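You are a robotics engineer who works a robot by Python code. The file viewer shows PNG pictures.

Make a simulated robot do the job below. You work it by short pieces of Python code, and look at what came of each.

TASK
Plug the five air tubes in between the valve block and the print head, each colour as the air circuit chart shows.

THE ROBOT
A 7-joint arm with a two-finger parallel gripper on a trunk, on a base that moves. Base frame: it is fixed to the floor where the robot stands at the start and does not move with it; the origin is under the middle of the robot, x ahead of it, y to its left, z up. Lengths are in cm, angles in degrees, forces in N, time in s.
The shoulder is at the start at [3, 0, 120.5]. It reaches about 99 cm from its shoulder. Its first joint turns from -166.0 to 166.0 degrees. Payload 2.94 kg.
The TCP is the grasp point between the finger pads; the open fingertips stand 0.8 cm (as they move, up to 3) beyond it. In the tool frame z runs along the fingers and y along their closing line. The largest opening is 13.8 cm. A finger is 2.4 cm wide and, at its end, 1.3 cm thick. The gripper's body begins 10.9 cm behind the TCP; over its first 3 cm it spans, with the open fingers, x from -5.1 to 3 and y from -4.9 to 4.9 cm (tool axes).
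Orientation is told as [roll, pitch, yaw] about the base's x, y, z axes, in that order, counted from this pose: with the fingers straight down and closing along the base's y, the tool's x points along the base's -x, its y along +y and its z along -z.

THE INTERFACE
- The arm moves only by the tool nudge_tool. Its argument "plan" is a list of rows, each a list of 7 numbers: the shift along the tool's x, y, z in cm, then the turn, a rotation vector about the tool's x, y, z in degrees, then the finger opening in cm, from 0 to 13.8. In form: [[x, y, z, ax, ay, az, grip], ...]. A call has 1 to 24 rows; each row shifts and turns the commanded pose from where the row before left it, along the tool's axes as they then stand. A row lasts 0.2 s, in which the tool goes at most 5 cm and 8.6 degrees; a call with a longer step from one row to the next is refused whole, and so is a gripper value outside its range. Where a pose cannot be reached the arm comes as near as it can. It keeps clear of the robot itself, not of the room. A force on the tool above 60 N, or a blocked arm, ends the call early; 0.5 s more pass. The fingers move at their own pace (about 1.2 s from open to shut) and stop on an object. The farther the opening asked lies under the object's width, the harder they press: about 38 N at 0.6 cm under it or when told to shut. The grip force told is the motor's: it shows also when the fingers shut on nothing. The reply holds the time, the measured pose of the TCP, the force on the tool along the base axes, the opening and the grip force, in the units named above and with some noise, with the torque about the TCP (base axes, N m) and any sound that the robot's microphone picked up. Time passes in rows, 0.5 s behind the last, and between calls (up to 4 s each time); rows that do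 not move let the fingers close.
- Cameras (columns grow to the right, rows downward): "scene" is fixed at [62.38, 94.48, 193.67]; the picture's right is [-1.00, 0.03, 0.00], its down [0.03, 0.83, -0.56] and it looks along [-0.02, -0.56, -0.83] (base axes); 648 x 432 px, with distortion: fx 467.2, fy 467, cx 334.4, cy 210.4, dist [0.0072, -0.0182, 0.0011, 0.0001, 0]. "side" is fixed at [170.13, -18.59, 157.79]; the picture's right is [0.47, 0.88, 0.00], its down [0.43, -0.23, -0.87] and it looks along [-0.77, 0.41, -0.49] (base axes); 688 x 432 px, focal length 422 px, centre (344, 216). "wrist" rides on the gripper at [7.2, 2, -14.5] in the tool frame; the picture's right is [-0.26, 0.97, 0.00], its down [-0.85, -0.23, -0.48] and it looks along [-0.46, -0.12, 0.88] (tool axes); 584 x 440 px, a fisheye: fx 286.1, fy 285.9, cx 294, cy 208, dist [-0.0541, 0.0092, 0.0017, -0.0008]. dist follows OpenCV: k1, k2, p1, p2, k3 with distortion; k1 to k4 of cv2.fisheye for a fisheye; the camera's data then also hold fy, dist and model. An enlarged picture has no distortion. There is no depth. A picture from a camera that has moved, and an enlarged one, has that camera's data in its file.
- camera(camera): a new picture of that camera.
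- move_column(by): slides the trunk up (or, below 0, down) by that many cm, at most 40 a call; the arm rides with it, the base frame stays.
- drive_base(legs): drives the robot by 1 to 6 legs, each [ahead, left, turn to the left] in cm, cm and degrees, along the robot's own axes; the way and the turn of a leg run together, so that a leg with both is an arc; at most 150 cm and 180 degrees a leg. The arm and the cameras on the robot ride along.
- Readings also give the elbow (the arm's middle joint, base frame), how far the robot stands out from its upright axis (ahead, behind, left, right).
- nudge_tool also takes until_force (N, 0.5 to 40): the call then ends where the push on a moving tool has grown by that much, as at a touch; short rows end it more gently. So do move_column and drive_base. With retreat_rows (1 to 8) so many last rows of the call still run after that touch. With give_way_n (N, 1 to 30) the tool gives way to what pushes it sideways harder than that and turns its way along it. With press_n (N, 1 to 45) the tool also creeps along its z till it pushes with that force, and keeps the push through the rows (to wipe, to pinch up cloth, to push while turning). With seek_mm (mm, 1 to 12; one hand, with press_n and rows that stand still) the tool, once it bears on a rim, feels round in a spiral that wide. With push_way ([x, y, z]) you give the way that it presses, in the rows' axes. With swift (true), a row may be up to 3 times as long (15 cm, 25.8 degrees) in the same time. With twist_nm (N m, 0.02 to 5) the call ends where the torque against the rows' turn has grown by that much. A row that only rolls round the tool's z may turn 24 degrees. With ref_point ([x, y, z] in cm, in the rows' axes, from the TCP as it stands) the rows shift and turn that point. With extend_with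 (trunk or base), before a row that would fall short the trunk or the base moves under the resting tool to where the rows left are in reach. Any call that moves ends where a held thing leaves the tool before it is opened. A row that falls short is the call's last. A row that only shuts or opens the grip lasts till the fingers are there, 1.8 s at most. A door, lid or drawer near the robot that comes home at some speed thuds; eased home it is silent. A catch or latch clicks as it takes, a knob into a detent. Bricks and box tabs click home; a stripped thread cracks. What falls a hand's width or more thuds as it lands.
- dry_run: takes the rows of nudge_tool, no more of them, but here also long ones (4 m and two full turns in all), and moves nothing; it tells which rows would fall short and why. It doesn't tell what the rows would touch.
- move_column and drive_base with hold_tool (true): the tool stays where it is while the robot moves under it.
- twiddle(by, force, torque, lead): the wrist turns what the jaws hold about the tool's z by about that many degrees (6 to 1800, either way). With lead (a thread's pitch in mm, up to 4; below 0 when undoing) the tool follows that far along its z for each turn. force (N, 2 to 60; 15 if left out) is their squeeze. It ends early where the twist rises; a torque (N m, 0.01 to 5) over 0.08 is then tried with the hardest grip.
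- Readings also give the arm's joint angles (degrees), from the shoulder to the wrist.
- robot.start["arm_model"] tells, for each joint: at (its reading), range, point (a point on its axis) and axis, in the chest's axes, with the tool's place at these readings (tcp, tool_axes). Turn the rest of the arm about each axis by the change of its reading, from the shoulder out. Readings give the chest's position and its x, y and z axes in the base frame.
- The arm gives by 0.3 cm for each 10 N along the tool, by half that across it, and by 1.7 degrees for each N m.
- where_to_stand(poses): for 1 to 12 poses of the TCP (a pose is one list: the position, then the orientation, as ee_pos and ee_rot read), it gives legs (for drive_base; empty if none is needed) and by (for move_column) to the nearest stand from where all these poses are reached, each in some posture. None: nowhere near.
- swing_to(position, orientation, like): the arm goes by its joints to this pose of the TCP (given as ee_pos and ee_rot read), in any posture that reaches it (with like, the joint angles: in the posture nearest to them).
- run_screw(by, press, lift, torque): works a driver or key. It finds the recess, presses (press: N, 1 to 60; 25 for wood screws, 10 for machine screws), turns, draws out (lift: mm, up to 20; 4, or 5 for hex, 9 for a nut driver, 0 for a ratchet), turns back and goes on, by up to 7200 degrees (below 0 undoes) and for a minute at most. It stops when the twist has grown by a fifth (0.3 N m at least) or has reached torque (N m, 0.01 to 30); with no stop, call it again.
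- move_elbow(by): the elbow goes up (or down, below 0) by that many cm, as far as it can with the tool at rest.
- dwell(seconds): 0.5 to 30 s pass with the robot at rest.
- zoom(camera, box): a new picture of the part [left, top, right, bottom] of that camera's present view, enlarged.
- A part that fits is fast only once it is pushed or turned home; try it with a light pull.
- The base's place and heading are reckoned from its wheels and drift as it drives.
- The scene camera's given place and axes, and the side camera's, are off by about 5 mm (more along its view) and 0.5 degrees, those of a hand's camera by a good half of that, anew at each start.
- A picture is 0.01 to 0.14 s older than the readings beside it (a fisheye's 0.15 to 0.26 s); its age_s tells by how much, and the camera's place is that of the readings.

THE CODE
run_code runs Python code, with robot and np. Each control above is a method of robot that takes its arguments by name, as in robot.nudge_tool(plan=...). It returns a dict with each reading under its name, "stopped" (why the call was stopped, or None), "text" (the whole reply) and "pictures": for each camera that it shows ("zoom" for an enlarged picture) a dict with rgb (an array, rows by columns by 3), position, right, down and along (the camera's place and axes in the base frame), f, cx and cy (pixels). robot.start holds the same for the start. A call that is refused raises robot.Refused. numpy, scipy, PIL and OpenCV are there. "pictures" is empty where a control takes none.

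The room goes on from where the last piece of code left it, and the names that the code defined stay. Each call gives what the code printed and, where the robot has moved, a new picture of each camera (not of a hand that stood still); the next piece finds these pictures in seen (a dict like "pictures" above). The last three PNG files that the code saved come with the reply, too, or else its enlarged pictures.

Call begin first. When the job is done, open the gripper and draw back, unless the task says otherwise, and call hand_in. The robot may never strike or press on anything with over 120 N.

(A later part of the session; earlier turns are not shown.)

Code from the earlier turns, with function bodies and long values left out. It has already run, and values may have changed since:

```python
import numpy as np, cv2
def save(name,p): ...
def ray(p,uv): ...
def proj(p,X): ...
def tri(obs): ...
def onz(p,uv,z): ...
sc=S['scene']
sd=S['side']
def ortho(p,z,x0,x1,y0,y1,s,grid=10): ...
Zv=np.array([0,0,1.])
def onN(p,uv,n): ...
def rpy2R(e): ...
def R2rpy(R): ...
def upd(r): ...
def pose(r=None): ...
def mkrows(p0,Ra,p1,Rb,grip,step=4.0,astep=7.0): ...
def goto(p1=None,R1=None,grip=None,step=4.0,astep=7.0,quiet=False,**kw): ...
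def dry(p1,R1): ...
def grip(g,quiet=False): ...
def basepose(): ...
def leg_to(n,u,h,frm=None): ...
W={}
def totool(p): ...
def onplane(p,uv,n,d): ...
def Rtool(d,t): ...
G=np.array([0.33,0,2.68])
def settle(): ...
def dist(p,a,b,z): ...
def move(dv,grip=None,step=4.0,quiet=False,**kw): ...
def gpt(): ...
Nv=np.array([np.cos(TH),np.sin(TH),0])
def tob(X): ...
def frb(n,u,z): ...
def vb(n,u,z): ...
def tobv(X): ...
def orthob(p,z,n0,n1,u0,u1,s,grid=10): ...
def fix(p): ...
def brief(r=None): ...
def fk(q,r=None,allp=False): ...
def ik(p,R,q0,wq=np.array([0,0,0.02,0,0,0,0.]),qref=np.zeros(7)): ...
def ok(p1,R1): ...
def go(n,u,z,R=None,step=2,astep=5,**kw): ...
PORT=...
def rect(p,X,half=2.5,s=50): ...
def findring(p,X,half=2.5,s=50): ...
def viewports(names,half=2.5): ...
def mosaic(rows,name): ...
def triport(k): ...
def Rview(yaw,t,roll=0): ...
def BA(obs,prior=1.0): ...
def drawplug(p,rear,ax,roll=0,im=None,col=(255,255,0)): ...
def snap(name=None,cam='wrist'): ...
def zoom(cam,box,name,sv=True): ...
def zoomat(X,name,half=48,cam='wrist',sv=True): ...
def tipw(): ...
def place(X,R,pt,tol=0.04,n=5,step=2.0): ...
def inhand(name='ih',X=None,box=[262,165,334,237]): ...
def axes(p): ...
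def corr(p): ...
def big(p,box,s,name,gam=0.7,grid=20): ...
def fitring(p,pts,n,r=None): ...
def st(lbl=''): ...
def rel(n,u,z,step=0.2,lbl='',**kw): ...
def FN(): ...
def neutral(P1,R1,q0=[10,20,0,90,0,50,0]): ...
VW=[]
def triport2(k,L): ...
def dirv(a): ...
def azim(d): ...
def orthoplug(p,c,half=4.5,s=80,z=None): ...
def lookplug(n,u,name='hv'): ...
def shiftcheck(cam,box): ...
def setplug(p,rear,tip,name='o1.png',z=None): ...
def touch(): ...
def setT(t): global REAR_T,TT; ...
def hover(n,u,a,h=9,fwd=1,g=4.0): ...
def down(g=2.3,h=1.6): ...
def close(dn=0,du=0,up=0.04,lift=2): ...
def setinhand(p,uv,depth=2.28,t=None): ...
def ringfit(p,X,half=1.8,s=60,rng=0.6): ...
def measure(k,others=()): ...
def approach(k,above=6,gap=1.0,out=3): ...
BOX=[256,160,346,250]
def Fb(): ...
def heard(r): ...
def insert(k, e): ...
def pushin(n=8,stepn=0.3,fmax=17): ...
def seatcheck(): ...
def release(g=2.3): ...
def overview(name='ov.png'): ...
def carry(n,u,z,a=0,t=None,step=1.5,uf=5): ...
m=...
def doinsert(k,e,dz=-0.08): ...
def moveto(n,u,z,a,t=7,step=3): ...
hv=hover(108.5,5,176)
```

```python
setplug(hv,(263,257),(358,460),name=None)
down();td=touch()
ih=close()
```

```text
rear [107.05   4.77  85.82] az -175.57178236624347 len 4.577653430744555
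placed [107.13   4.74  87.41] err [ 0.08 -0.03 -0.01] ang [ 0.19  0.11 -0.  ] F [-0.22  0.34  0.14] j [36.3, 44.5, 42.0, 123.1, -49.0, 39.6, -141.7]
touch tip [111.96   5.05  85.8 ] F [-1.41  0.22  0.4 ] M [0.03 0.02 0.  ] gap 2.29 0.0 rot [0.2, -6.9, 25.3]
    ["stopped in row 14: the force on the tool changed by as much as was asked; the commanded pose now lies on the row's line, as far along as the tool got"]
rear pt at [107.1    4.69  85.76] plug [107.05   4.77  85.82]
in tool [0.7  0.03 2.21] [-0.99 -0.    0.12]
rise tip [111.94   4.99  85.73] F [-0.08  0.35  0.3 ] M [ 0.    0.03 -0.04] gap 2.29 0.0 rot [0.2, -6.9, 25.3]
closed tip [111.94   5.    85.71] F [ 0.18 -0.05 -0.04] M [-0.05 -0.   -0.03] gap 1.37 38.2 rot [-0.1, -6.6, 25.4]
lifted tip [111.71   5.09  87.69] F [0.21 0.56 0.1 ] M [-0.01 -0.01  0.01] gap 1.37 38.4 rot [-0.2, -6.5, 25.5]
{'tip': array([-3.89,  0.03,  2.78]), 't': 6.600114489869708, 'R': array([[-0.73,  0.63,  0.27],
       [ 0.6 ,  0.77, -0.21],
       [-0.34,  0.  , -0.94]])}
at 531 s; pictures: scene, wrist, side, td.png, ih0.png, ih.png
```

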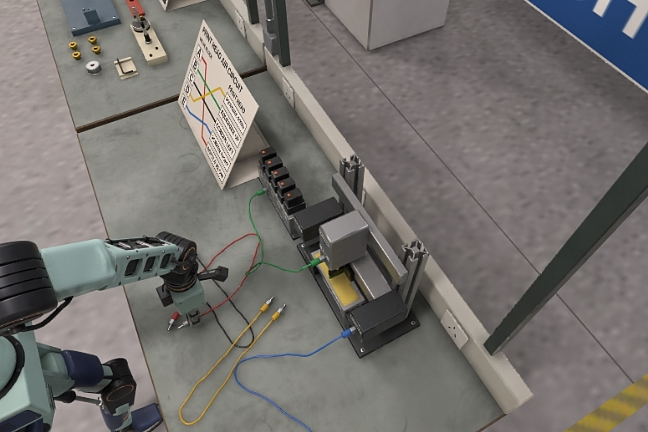

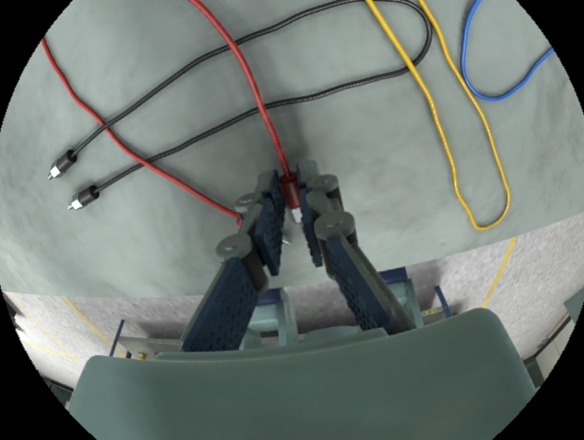

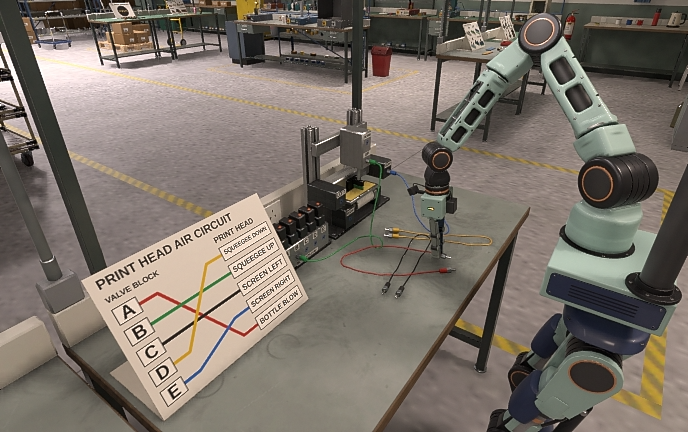

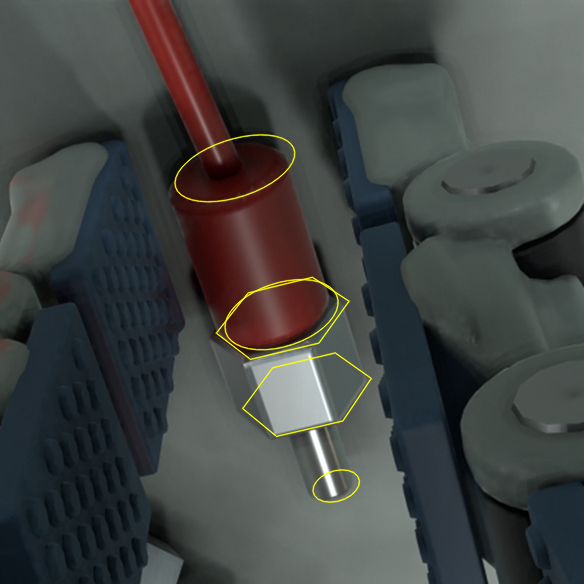

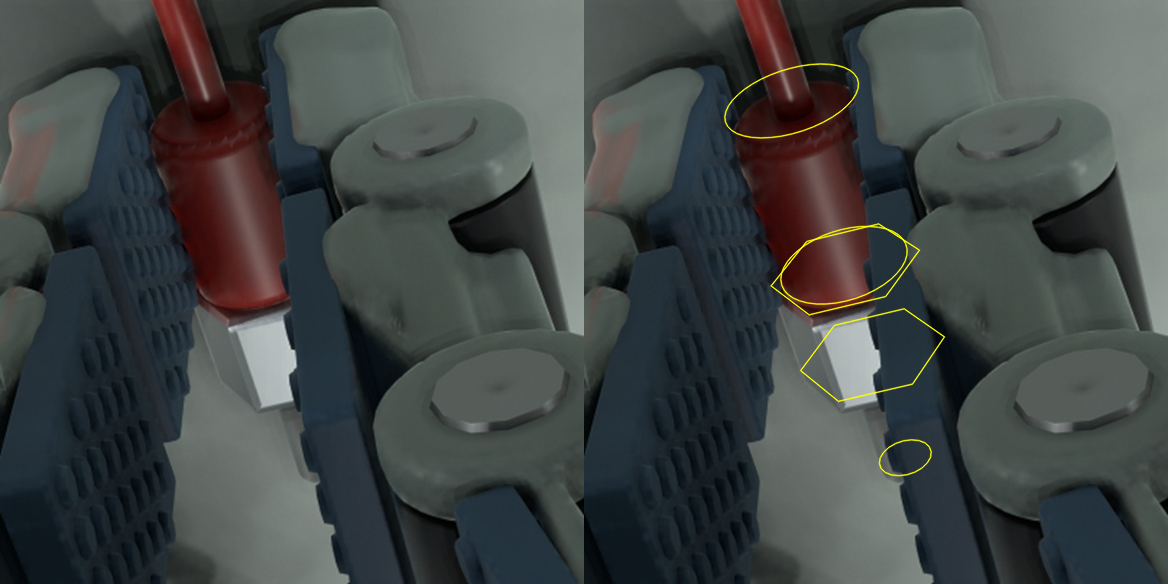

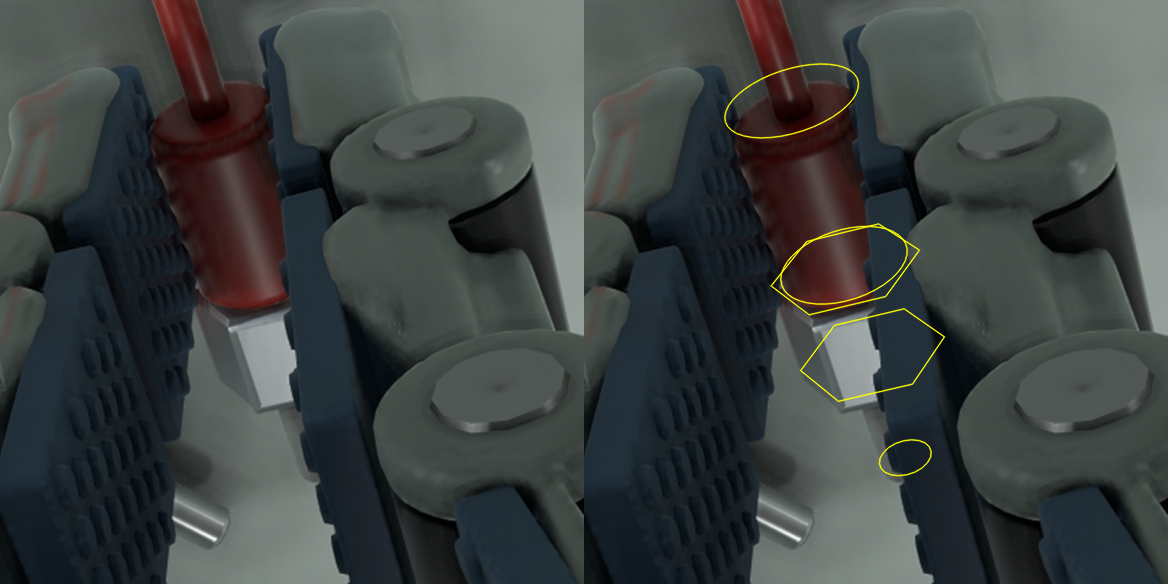

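```python
setinhand(ih,(210,113))
okk=carry(105,5,96,150) and carry(101,5,99,70) and carry(96,3,101,0) and carry(84,3,101,0)
settle();zoom('side',[325,170,435,280],'a')
```

```text
rear [0.62 0.02 2.22] tip [-4.02  0.01  2.76]
t 535.3 | TCP [104.95   5.07  98.81] G [104.93   5.08  96.11] rot [-0.1, -6.6, -9.2] F [-0.19 -0.78 -0.9 ] gap 1.37 37.3 j [42.7, 33.3, 47.2, 118.7, -28.2, 46.8, -127.1]
t 539.0 | TCP [101.03   4.87 101.74] G [101.05   4.89  99.04] rot [0.2, -6.5, -89.1] F [0.53 0.55 1.1 ] gap 1.37 37.7 j [31.2, 24.6, 30.8, 117.0, -9.4, 40.0, -64.8]
t 542.6 | TCP [ 96.06   2.96 103.56] G [ 96.08   2.94 100.86] rot [0.4, -6.6, -159.4] F [-0.37 -0.4  -0.8 ] gap 1.37 38.0 j [7.4, 23.5, 10.1, 110.7, -6.3, 39.7, 7.5]
t 548.6 | TCP [ 83.91   3.1  103.78] G [ 83.92   3.11 101.08] rot [-0.4, -6.7, -159.1] F [ 0.15  1.23 -0.6 ] gap 1.37 37.8 j [4.9, 39.6, 8.6, 82.5, -7.8, 51.7, 7.0]
at 549 s; pictures: scene, wrist, side, a.png
```

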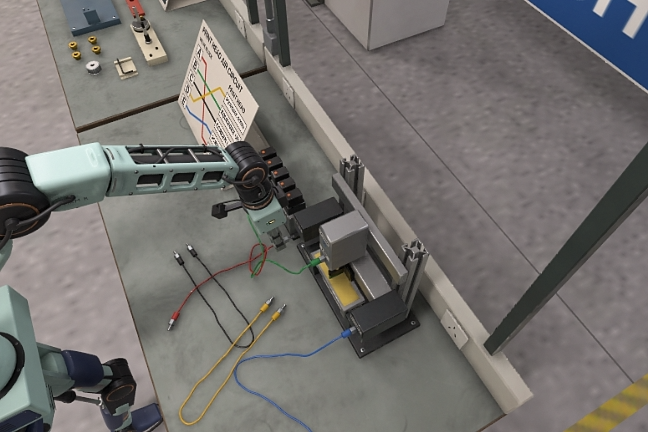

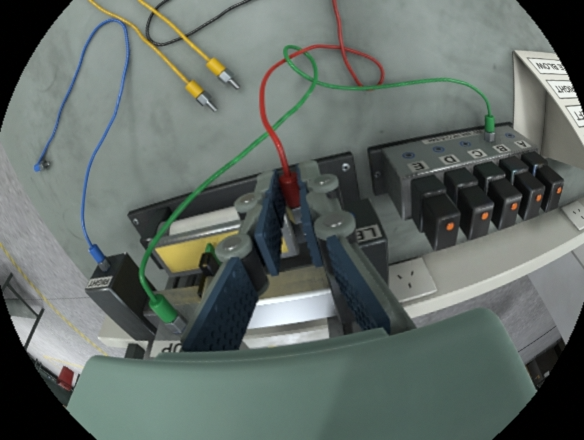

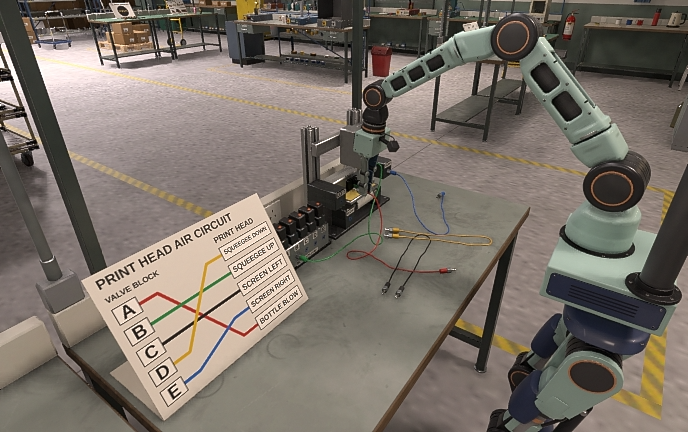

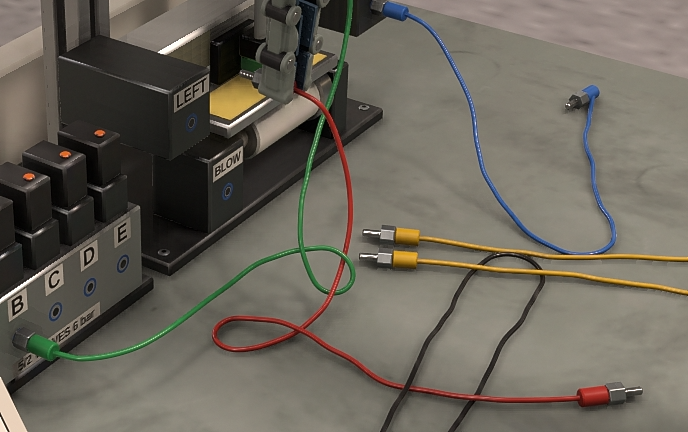

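```python
if approach('BLOW',above=8,out=2.2):
    m=measure('BLOW',('LEFT',));inhand('ih',PORT['BLOW'],BOX)
    zoomat(PORT['BLOW']+Nv+4*Zv,'sd',36,'side')
```

```text
placed [78.07  4.82 89.31] err [-0.17 -0.02  0.  ] ang [-0.1  -0.2  -0.09] F [-0.11  0.07  0.41] j [5.6, 52.5, 7.0, 80.5, -8.4, 41.1, 5.6]
BLOW ring off [ 0.   -0.02  0.21] score 7.6 -> need [-0.96  0.01  0.15]
LEFT ring off [-0.    0.01  0.15] score 5.5 -> need [-0.96  0.04  0.08]
at 556 s; pictures: scene, wrist, side, ring.png, ih.png, sd.png
```

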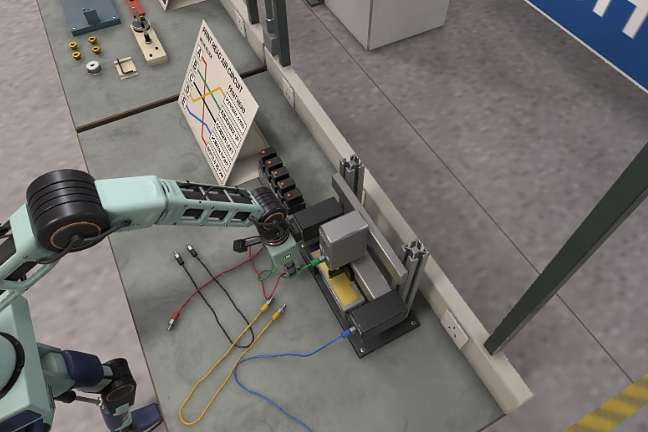

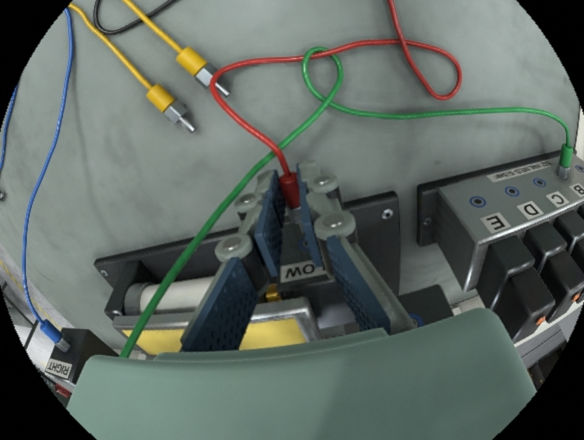

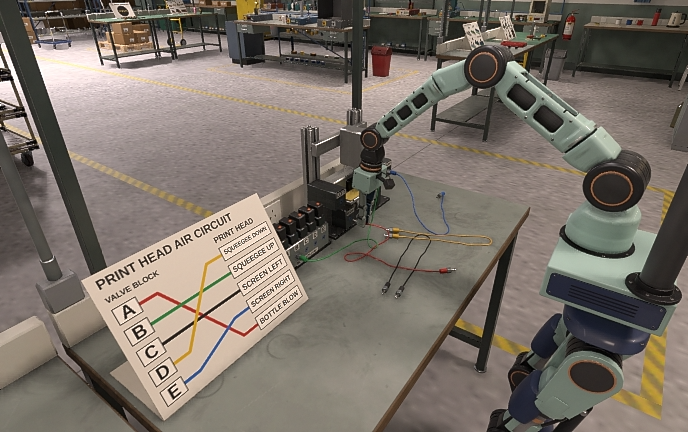

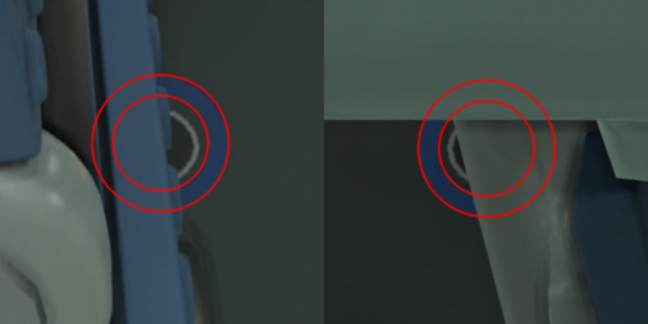

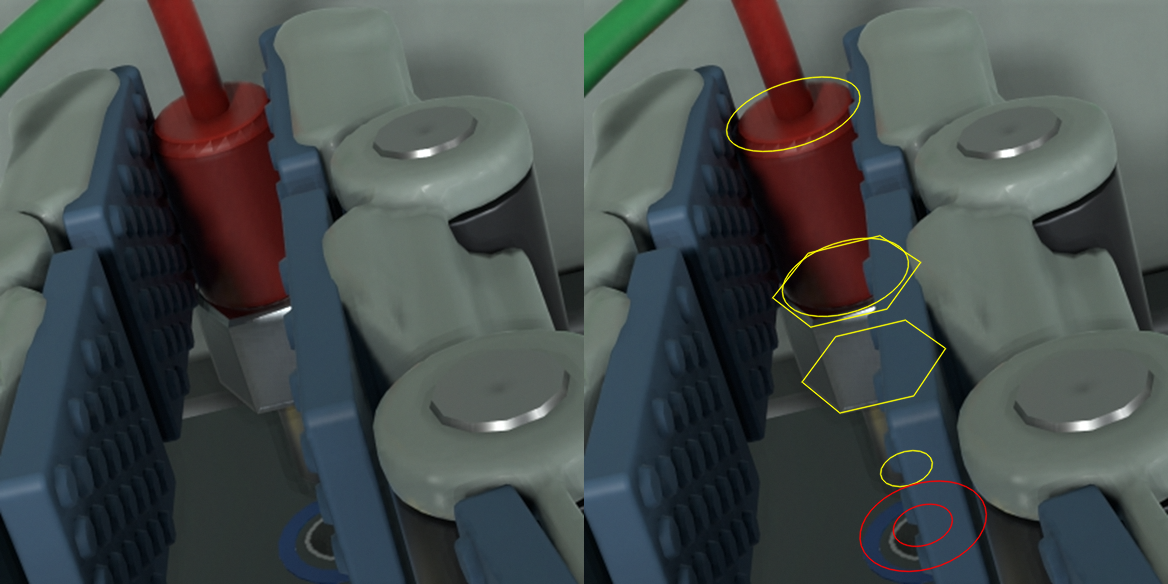

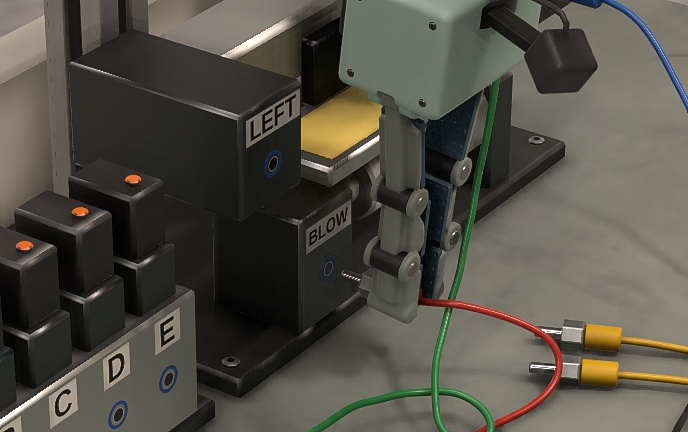

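```python
if doinsert('BLOW',m[0][0],dz=-0.1):
    release();rel(1.5,0,10,step=1.5,until_force=5);rel(10,-3,4,step=2,until_force=5);settle();zoomat(PORT['BLOW']+4*Nv,'sd',30,'side');overview()
```

```text
line tip [77.62  4.89 89.35] F [-0.34 -0.62  1.1 ] M [-0.01  0.05  0.  ] gap 1.37 37.7 rot [0.0, -6.4, -159.2]
   tip [77.6   4.91 89.35] F [-0.02  0.4   0.26] M [ 0.04 -0.01  0.02] gap 1.37 37.7 rot [0.1, -6.4, -159.2]
enter tip [76.78  4.86 89.34] F [ 1.44  0.41 -0.5 ] M [-0.   -0.03 -0.07] gap 1.37 38.0 rot [-0.1, -6.2, -159.3]
   tip [76.78  4.86 89.33] F [ 1.17  0.79 -0.72] M [-0.02 -0.06 -0.03] gap 1.37 37.5 rot [-0.1, -6.2, -159.3]
depth 0.36
push tip [76.62  4.8  89.35] F [4.34 0.16 0.  ] M [ 0.04 -0.12 -0.04] gap 1.37 37.6 rot [-0.1, -6.0, -159.1]
     tip [76.62  4.8  89.35] F [ 4.78  1.47 -0.09] M [ 0.   -0.14 -0.01] gap 1.37 37.5 rot [-0.1, -6.0, -159.1]
push tip [76.39  4.85 89.38] F [4.57 0.18 0.1 ] M [ 0.   -0.11 -0.02] gap 1.37 37.9 rot [-0.1, -6.1, -159.1]
     tip [76.39  4.85 89.38] F [4.22 0.39 0.66] M [ 0.03 -0.14 -0.04] gap 1.37 37.8 rot [-0.1, -6.1, -159.1]
push tip [76.07  4.9  89.28] F [7.73 0.05 1.4 ] M [-0.03 -0.15  0.  ] gap 1.37 37.8 rot [0.0, -5.9, -159.0]
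     tip [76.07  4.9  89.27] F [ 7.04 -0.39  1.62] M [-0.   -0.15  0.  ] gap 1.37 37.5 rot [0.0, -5.9, -159.0]
push tip [76.24  4.97 89.4 ] F [10.6  -0.84  0.2 ] M [-0.01 -0.22 -0.02] gap 1.37 38.1 rot [0.0, -5.6, -159.1]
     tip [76.22  4.98 89.39] F [10.6   0.32 -0.38] M [ 0.02 -0.29 -0.01] gap 1.37 37.5 rot [0.0, -5.5, -159.1]
push tip [75.73  4.94 89.28] F [9.6  0.19 0.9 ] M [ 0.02 -0.15  0.  ] gap 1.37 37.9 rot [0.0, -5.7, -159.2]
    ['heard: snap']
     tip [75.73  4.94 89.27] F [ 8.9  -0.13  0.27] M [-0.03 -0.19 -0.02] gap 1.37 37.2 rot [0.0, -5.7, -159.2]
snap True depth 1.42
bottom tip [75.7   4.94 89.28] F [13.18 -0.54  2.3 ] M [ 0.02 -0.25 -0.07] gap 1.37 38.3 rot [0.0, -5.5, -159.2]
     tip [75.7   4.94 89.28] F [13.12  0.61  2.21] M [-0.01 -0.2  -0.06] gap 1.37 37.5 rot [0.0, -5.5, -159.2]
pull tip [75.71  4.94 89.28] F [ 1.25  1.02 -2.3 ] M [-0.01 -0.13 -0.09] gap 1.37 37.8 rot [-0.1, -5.9, -159.2]
     tip [75.7   4.93 89.28] F [ 2.37 -0.44 -2.7 ] M [ 0.03 -0.18 -0.02] gap 1.37 37.4 rot [0.0, -6.0, -159.2]
pull tip [75.71  4.93 89.28] F [-6.11 -0.88 -3.  ] M [-0.03 -0.04 -0.01] gap 1.37 38.1 rot [0.0, -6.3, -159.2]
     tip [75.71  4.94 89.28] F [-5.05 -0.9  -3.55] M [-0.01 -0.06  0.01] gap 1.37 37.7 rot [0.0, -6.4, -159.2]
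held: True moved 0.01
unload tip [75.71  4.95 89.29] F [ 0.04 -1.3  -0.2 ] M [-0.03 -0.03  0.01] gap 1.37 37.9 rot [-0.1, -6.3, -159.2]
open tip [75.64  4.98 89.28] F [-0.14 -0.59  0.13] M [-0.02  0.02 -0.03] gap 2.31 0.1 rot [0.0, -6.4, -159.0]
up tip [76.3   4.92 92.82] F [-0.41  0.05  0.1 ] M [ 0.02 -0.02  0.02] gap 2.31 0.0 rot [0.0, -6.4, -159.0]
 tip [ 77.82   4.9  102.86] F [-0.39 -0.17 -0.8 ] M [0.01 0.02 0.05] gap 2.31 0.1 rot [0.0, -6.4, -159.0]
 tip [ 87.76   1.84 106.93] F [-0.24 -0.34  0.4 ] M [0.02 0.   0.04] gap 2.31 0.1 rot [0.0, -6.5, -159.0]
at 588 s; pictures: scene, wrist, side, sd.png, ov.png
```

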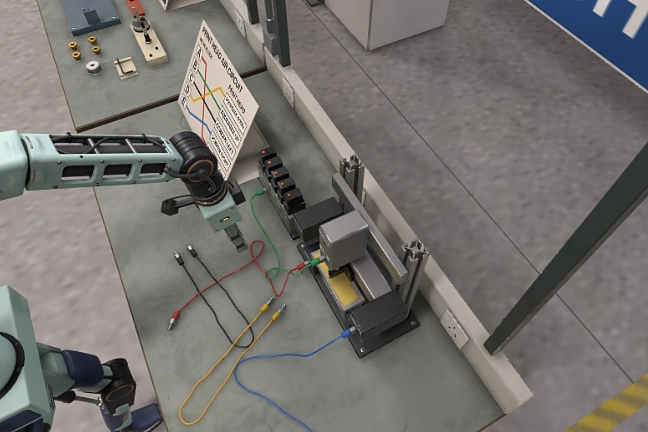

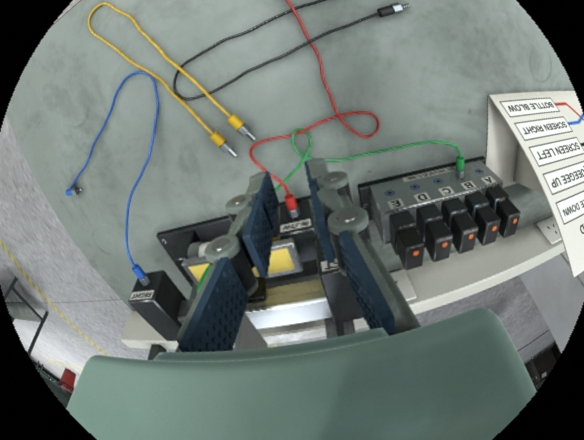

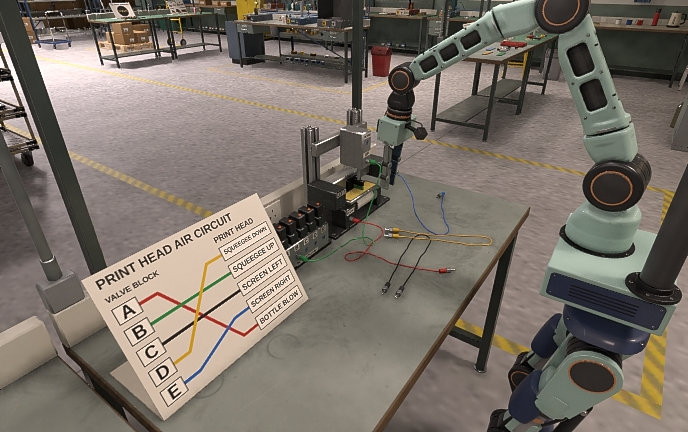

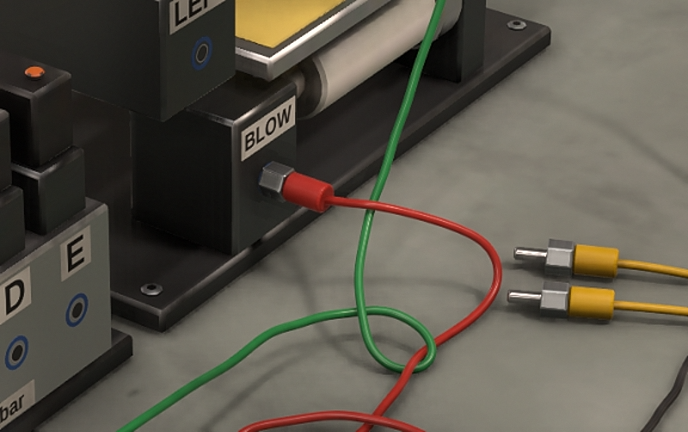

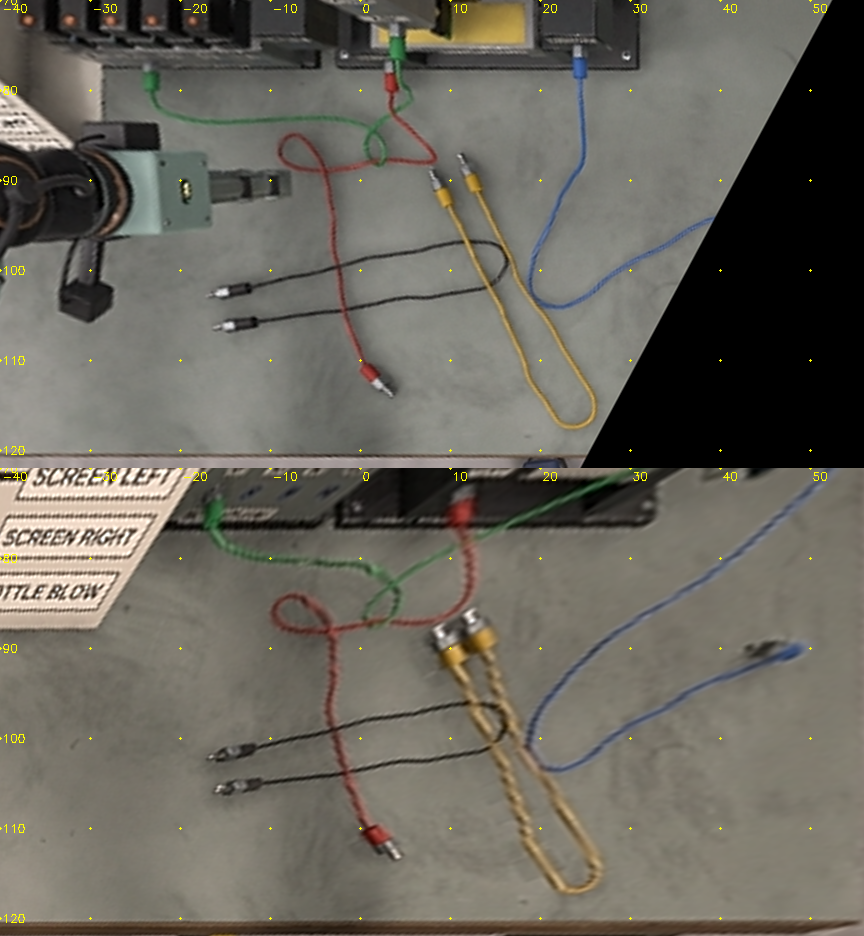

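```python
grip(4,quiet=True)
moveto(105,1,104,-70)
hv=hover(112,1.5,-141)
```

```text
t 591.0 | TCP [105.08   0.95 106.61] G [105.08   0.95 103.91] rot [0.0, -7.0, 130.5] F [ 0.91 -0.13  0.3 ] gap 4.01 0.0 j [-12.3, 12.0, -3.2, 121.6, -8.8, 45.7, 86.8]
t 593.5 | TCP [112.77   2.12  97.55] G [112.76   2.12  94.85] rot [0.1, -7.0, 59.8] F [ 0.12 -0.26 -0.9 ] gap 4.01 0.0 j [-20.0, 19.1, -14.4, 133.3, 1.6, 34.2, 147.0]
at 594 s; pictures: scene, wrist, side, hv.png
```

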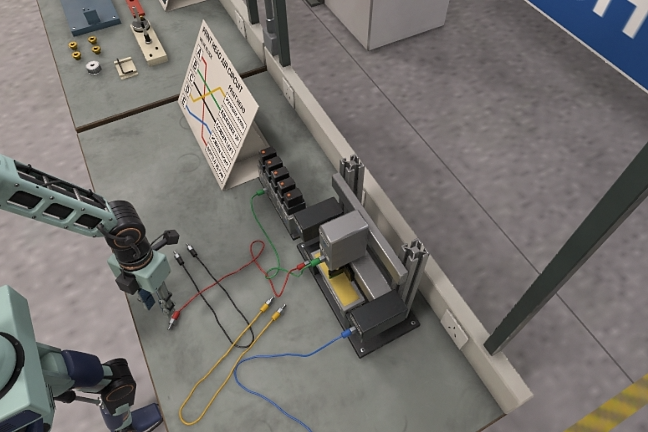

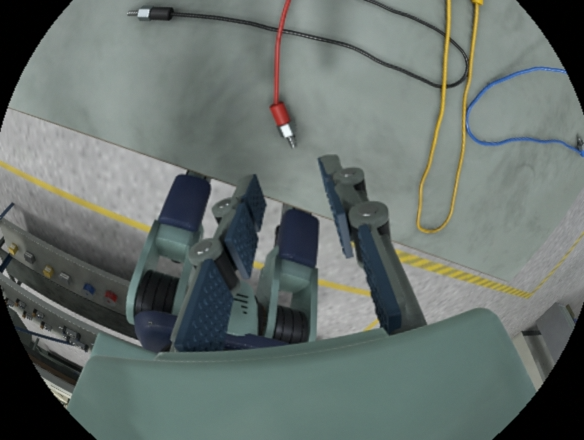

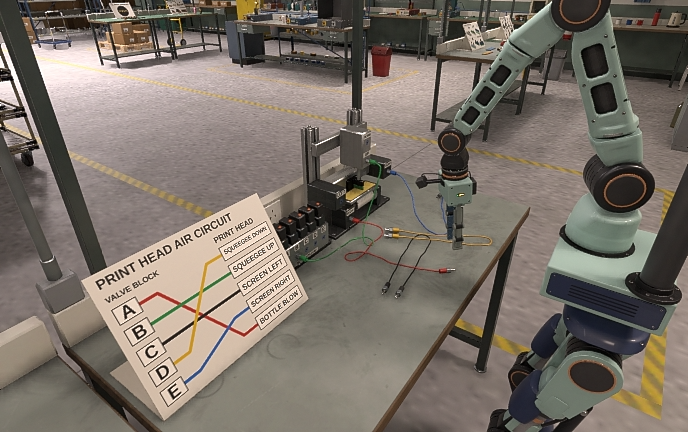

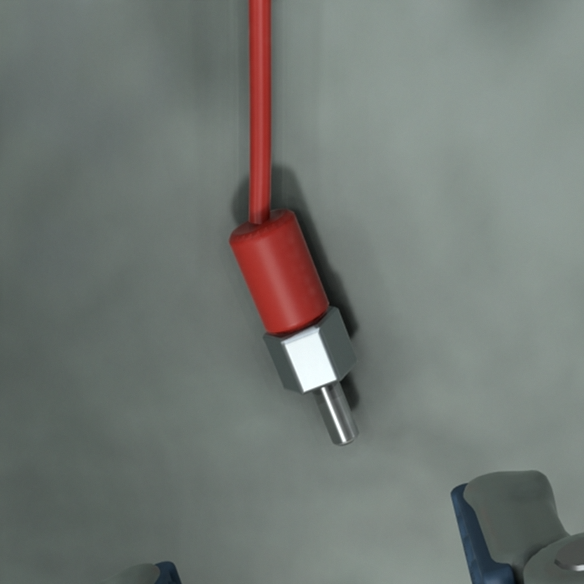

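```python
setT(12)
setplug(hv,(259,224),(346,439),name=None)
down();td=touch()
ih=close()
X,e=tri([(VW[0],(385,86)),(VW[2],(367,26)),(VW[4],(358,46))]);print('chart corner',tob(X),e)
X2,e=tri([(W['ov'],(521,294)),(fix(sd),(257,193)),(fix(sc),(259,107))]);print('chart top',tob(X2),e)
```

```text
rear [110.64   0.12  85.82] az -135.18480836375971 len 4.651599538653435
placed [110.67   0.15  87.43] err [0.04 0.03 0.01] ang [-0.07  0.21  0.01] F [ 0.07 -0.37 -0.27] j [-20.9, 35.4, -10.7, 126.0, -0.2, 29.0, 148.0]
touch tip [113.92   3.45  86.2 ] F [ 0.06 -0.13  0.7 ] M [0.02 0.   0.  ] gap 2.32 0.1 rot [0.2, -11.7, 65.7]
    ["stopped in row 12: the force on the tool changed by as much as was asked; the commanded pose now lies on the row's line, as far along as the tool got"]
rear pt at [110.53   0.1   85.77] plug [110.64   0.12  85.82]
in tool [ 0.6  -0.11  2.25] [-0.98  0.    0.2 ]
rise tip [113.93   3.45  86.2 ] F [-0.64  0.57  1.4 ] M [0.02 0.   0.  ] gap 2.32 0.1 rot [0.2, -11.7, 65.7]
closed tip [113.93   3.45  86.2 ] F [ 0.16 -0.26 -0.32] M [-0.02 -0.02  0.  ] gap 1.37 38.1 rot [0.2, -11.7, 65.7]
lifted tip [113.89   3.44  87.85] F [-1.44  0.44 -0.1 ] M [0.02 0.   0.04] gap 1.37 37.4 rot [0.1, -11.9, 65.7]
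{'tip': array([-3.82,  0.03,  3.16]), 't': 11.699982611606478, 'R': array([[-0.73,  0.63,  0.27],
       [ 0.6 ,  0.77, -0.21],
       [-0.34,  0.  , -0.94]])}
chart corner [ 88.65 -29.73  86.83] [0.14, 0.07, 0.09]
chart top [ 73.31 -29.48 111.29] [0.66, 0.22, 0.77]
at 604 s; pictures: scene, wrist, side, td.png, ih0.png, ih.png
```

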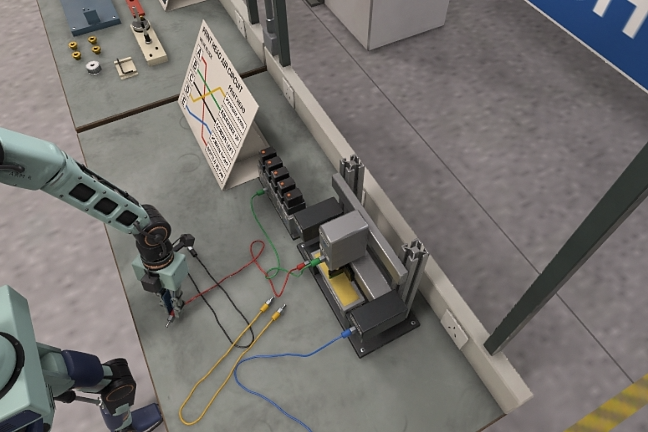

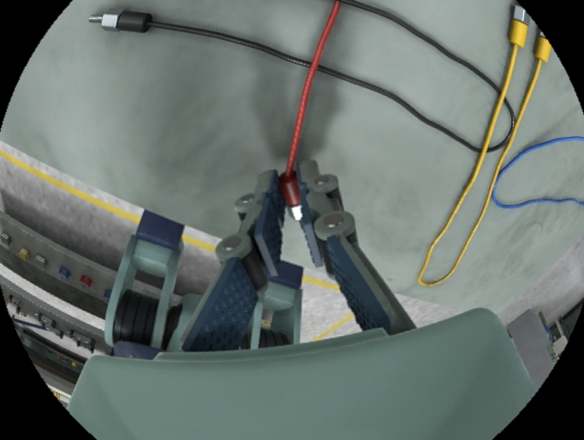

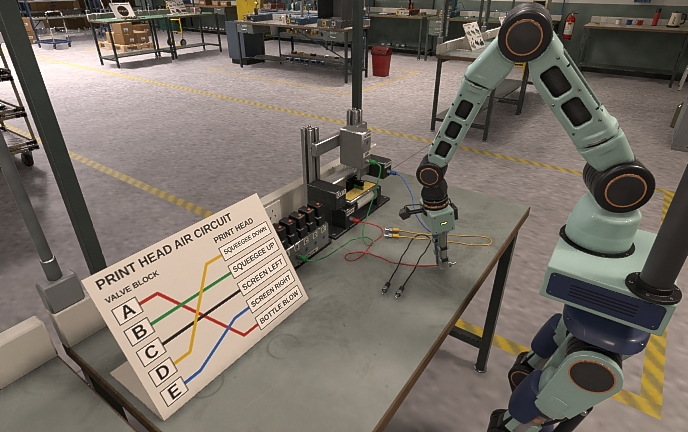

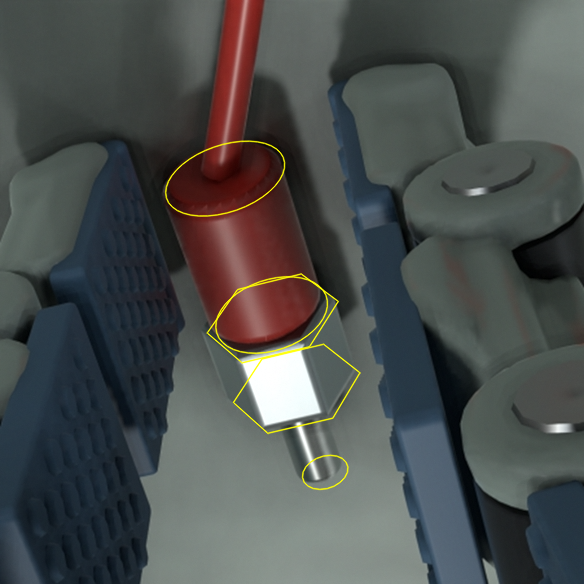

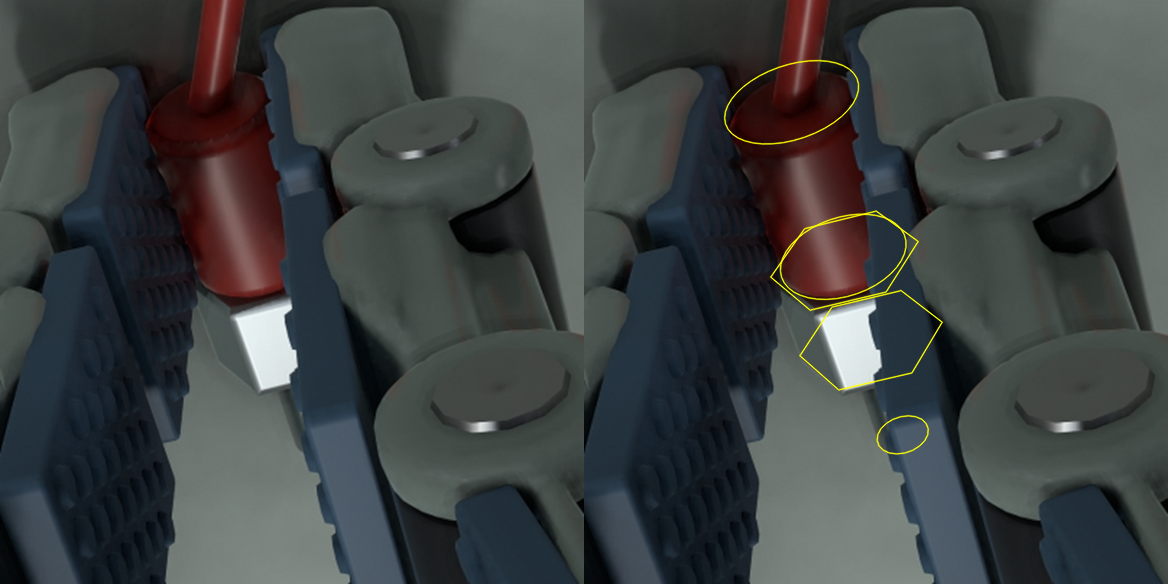

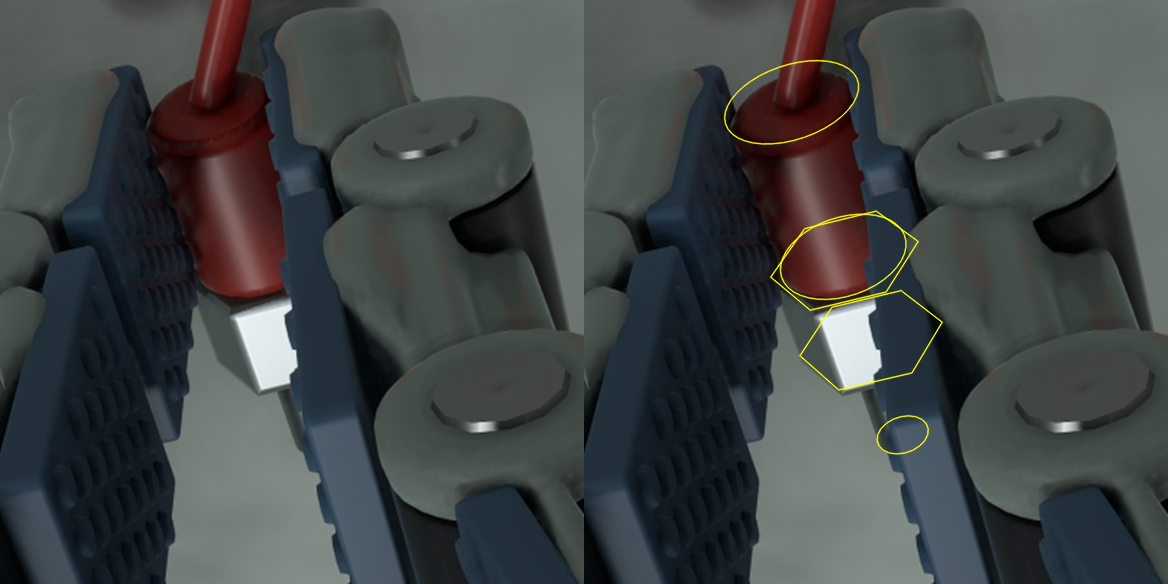

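```python
setinhand(ih,(208,106))
okk=carry(108,0,100,-110) and carry(102,-8,108,-50) and carry(96,-20,104,0) and carry(91,-24,97,0)
settle();zoom('side',[290,190,440,300],'a')
```

```text
rear [0.71 0.03 2.18] tip [-3.86  0.01  3.13]
t 609.3 | TCP [107.8   -0.22 102.61] G [107.88   0.    99.92] rot [-0.1, -12.2, 90.8] F [-0.01 -0.32 -0.5 ] gap 1.37 37.6 j [-23.2, 18.4, -10.4, 121.9, -9.1, 47.3, 130.9]
t 614.8 | TCP [102.23  -8.13 110.87] G [102.08  -7.96 108.18] rot [0.1, -11.7, 150.7] F [-0.33 -0.3  -0.9 ] gap 1.37 37.8 j [-22.5, 13.0, 0.5, 112.6, -14.4, 51.9, 82.9]
t 621.2 | TCP [ 96.18 -19.97 106.64] G [ 95.97 -19.97 103.95] rot [0.1, -11.4, -158.9] F [ 0.78 -0.19 -0.3 ] gap 1.37 37.9 j [-19.7, 26.7, 12.1, 100.6, -16.2, 44.3, 41.8]
t 625.7 | TCP [ 91.24 -24.09  99.66] G [ 91.   -24.1   96.97] rot [0.3, -12.1, -159.0] F [-0.51  0.62 -0.7 ] gap 1.37 37.6 j [-22.6, 41.0, 10.9, 89.1, -20.1, 41.5, 45.3]
at 627 s; pictures: scene, wrist, side, a.png
```

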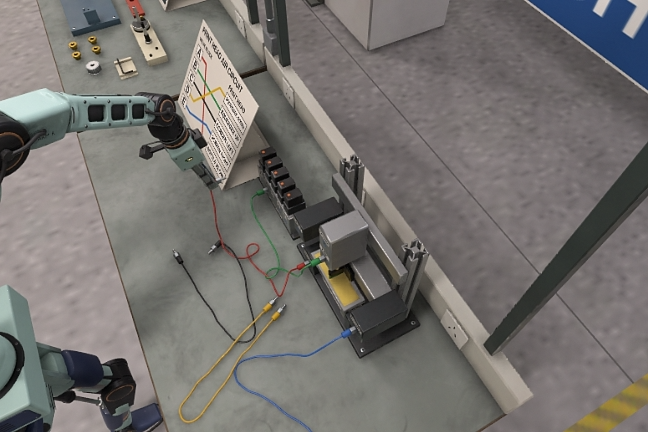

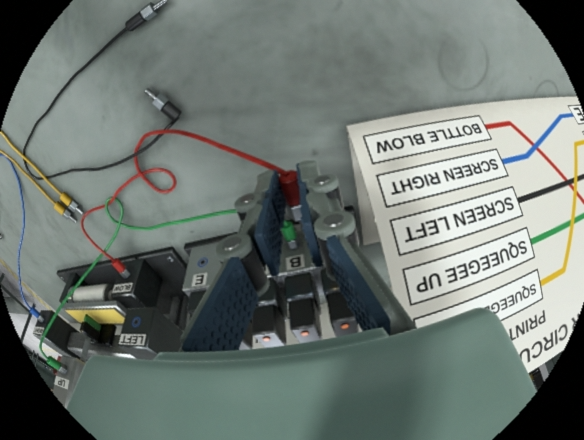

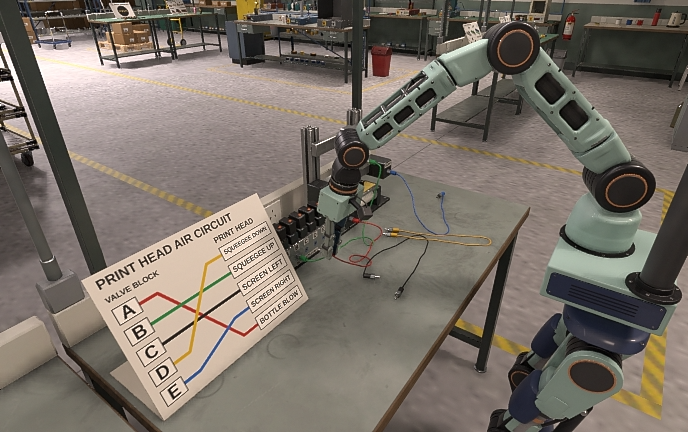

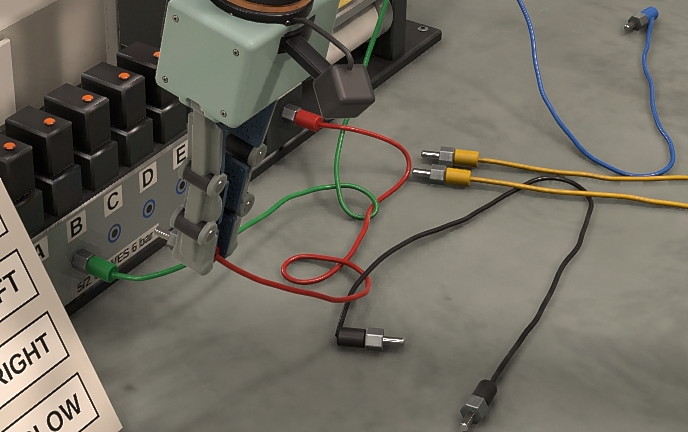

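```python
zoom('side',[335,235,405,290],'a')
zoom('wrist',[100,85,220,205],'b')
zoom('scene',[195,225,285,285],'c')
```

```text
at 627 s; pictures: a.png, b.png, c.png
```

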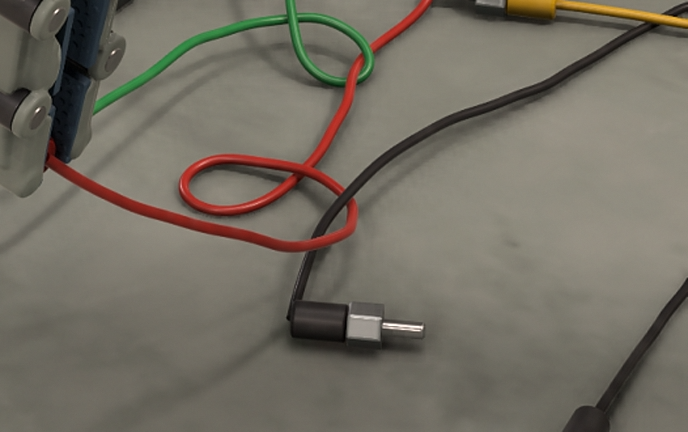

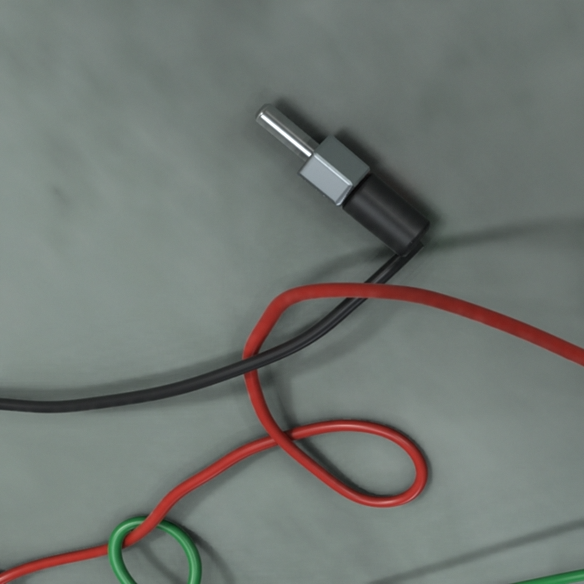

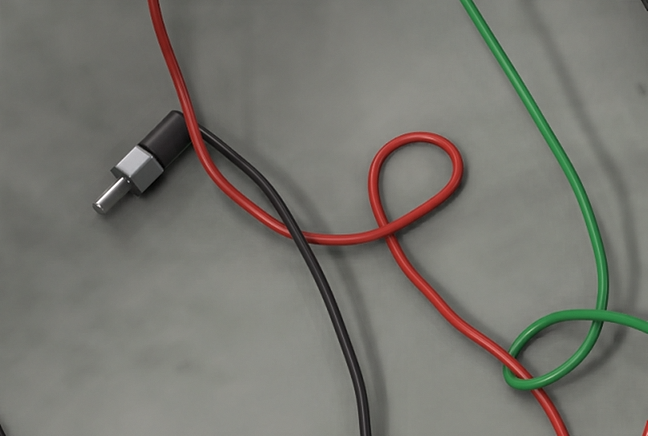

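```python
if approach('A',above=3,out=5):
    m=measure('A',('C','D','E'));inhand('ih',PORT['A'],BOX)
    zoomat(PORT['A']+3*Nv+9*Zv,'sd',42,'side')
```

```text
placed [ 78.01 -25.16  89.52] err [-0.01 -0.01 -0.03] ang [ 0.29 -0.2   0.14] F [ 0.12  0.69 -0.03] j [-21.6, 60.9, 10.3, 64.2, -20.0, 46.7, 39.5]
A ring off [-0.    0.03 -0.02] score 7.3 -> need [-0.99  0.   -0.01]
C ring off [0.   0.09 0.02] score 13.0 -> need [-0.99  0.06  0.03]
D ring off [-0.    0.14  0.03] score 18.0 -> need [-0.99  0.11  0.04]
E ring off [-0.    0.18  0.05] score 18.0 -> need [-0.99  0.15  0.06]
at 632 s; pictures: scene, wrist, side, ring.png, ih.png, sd.png
```

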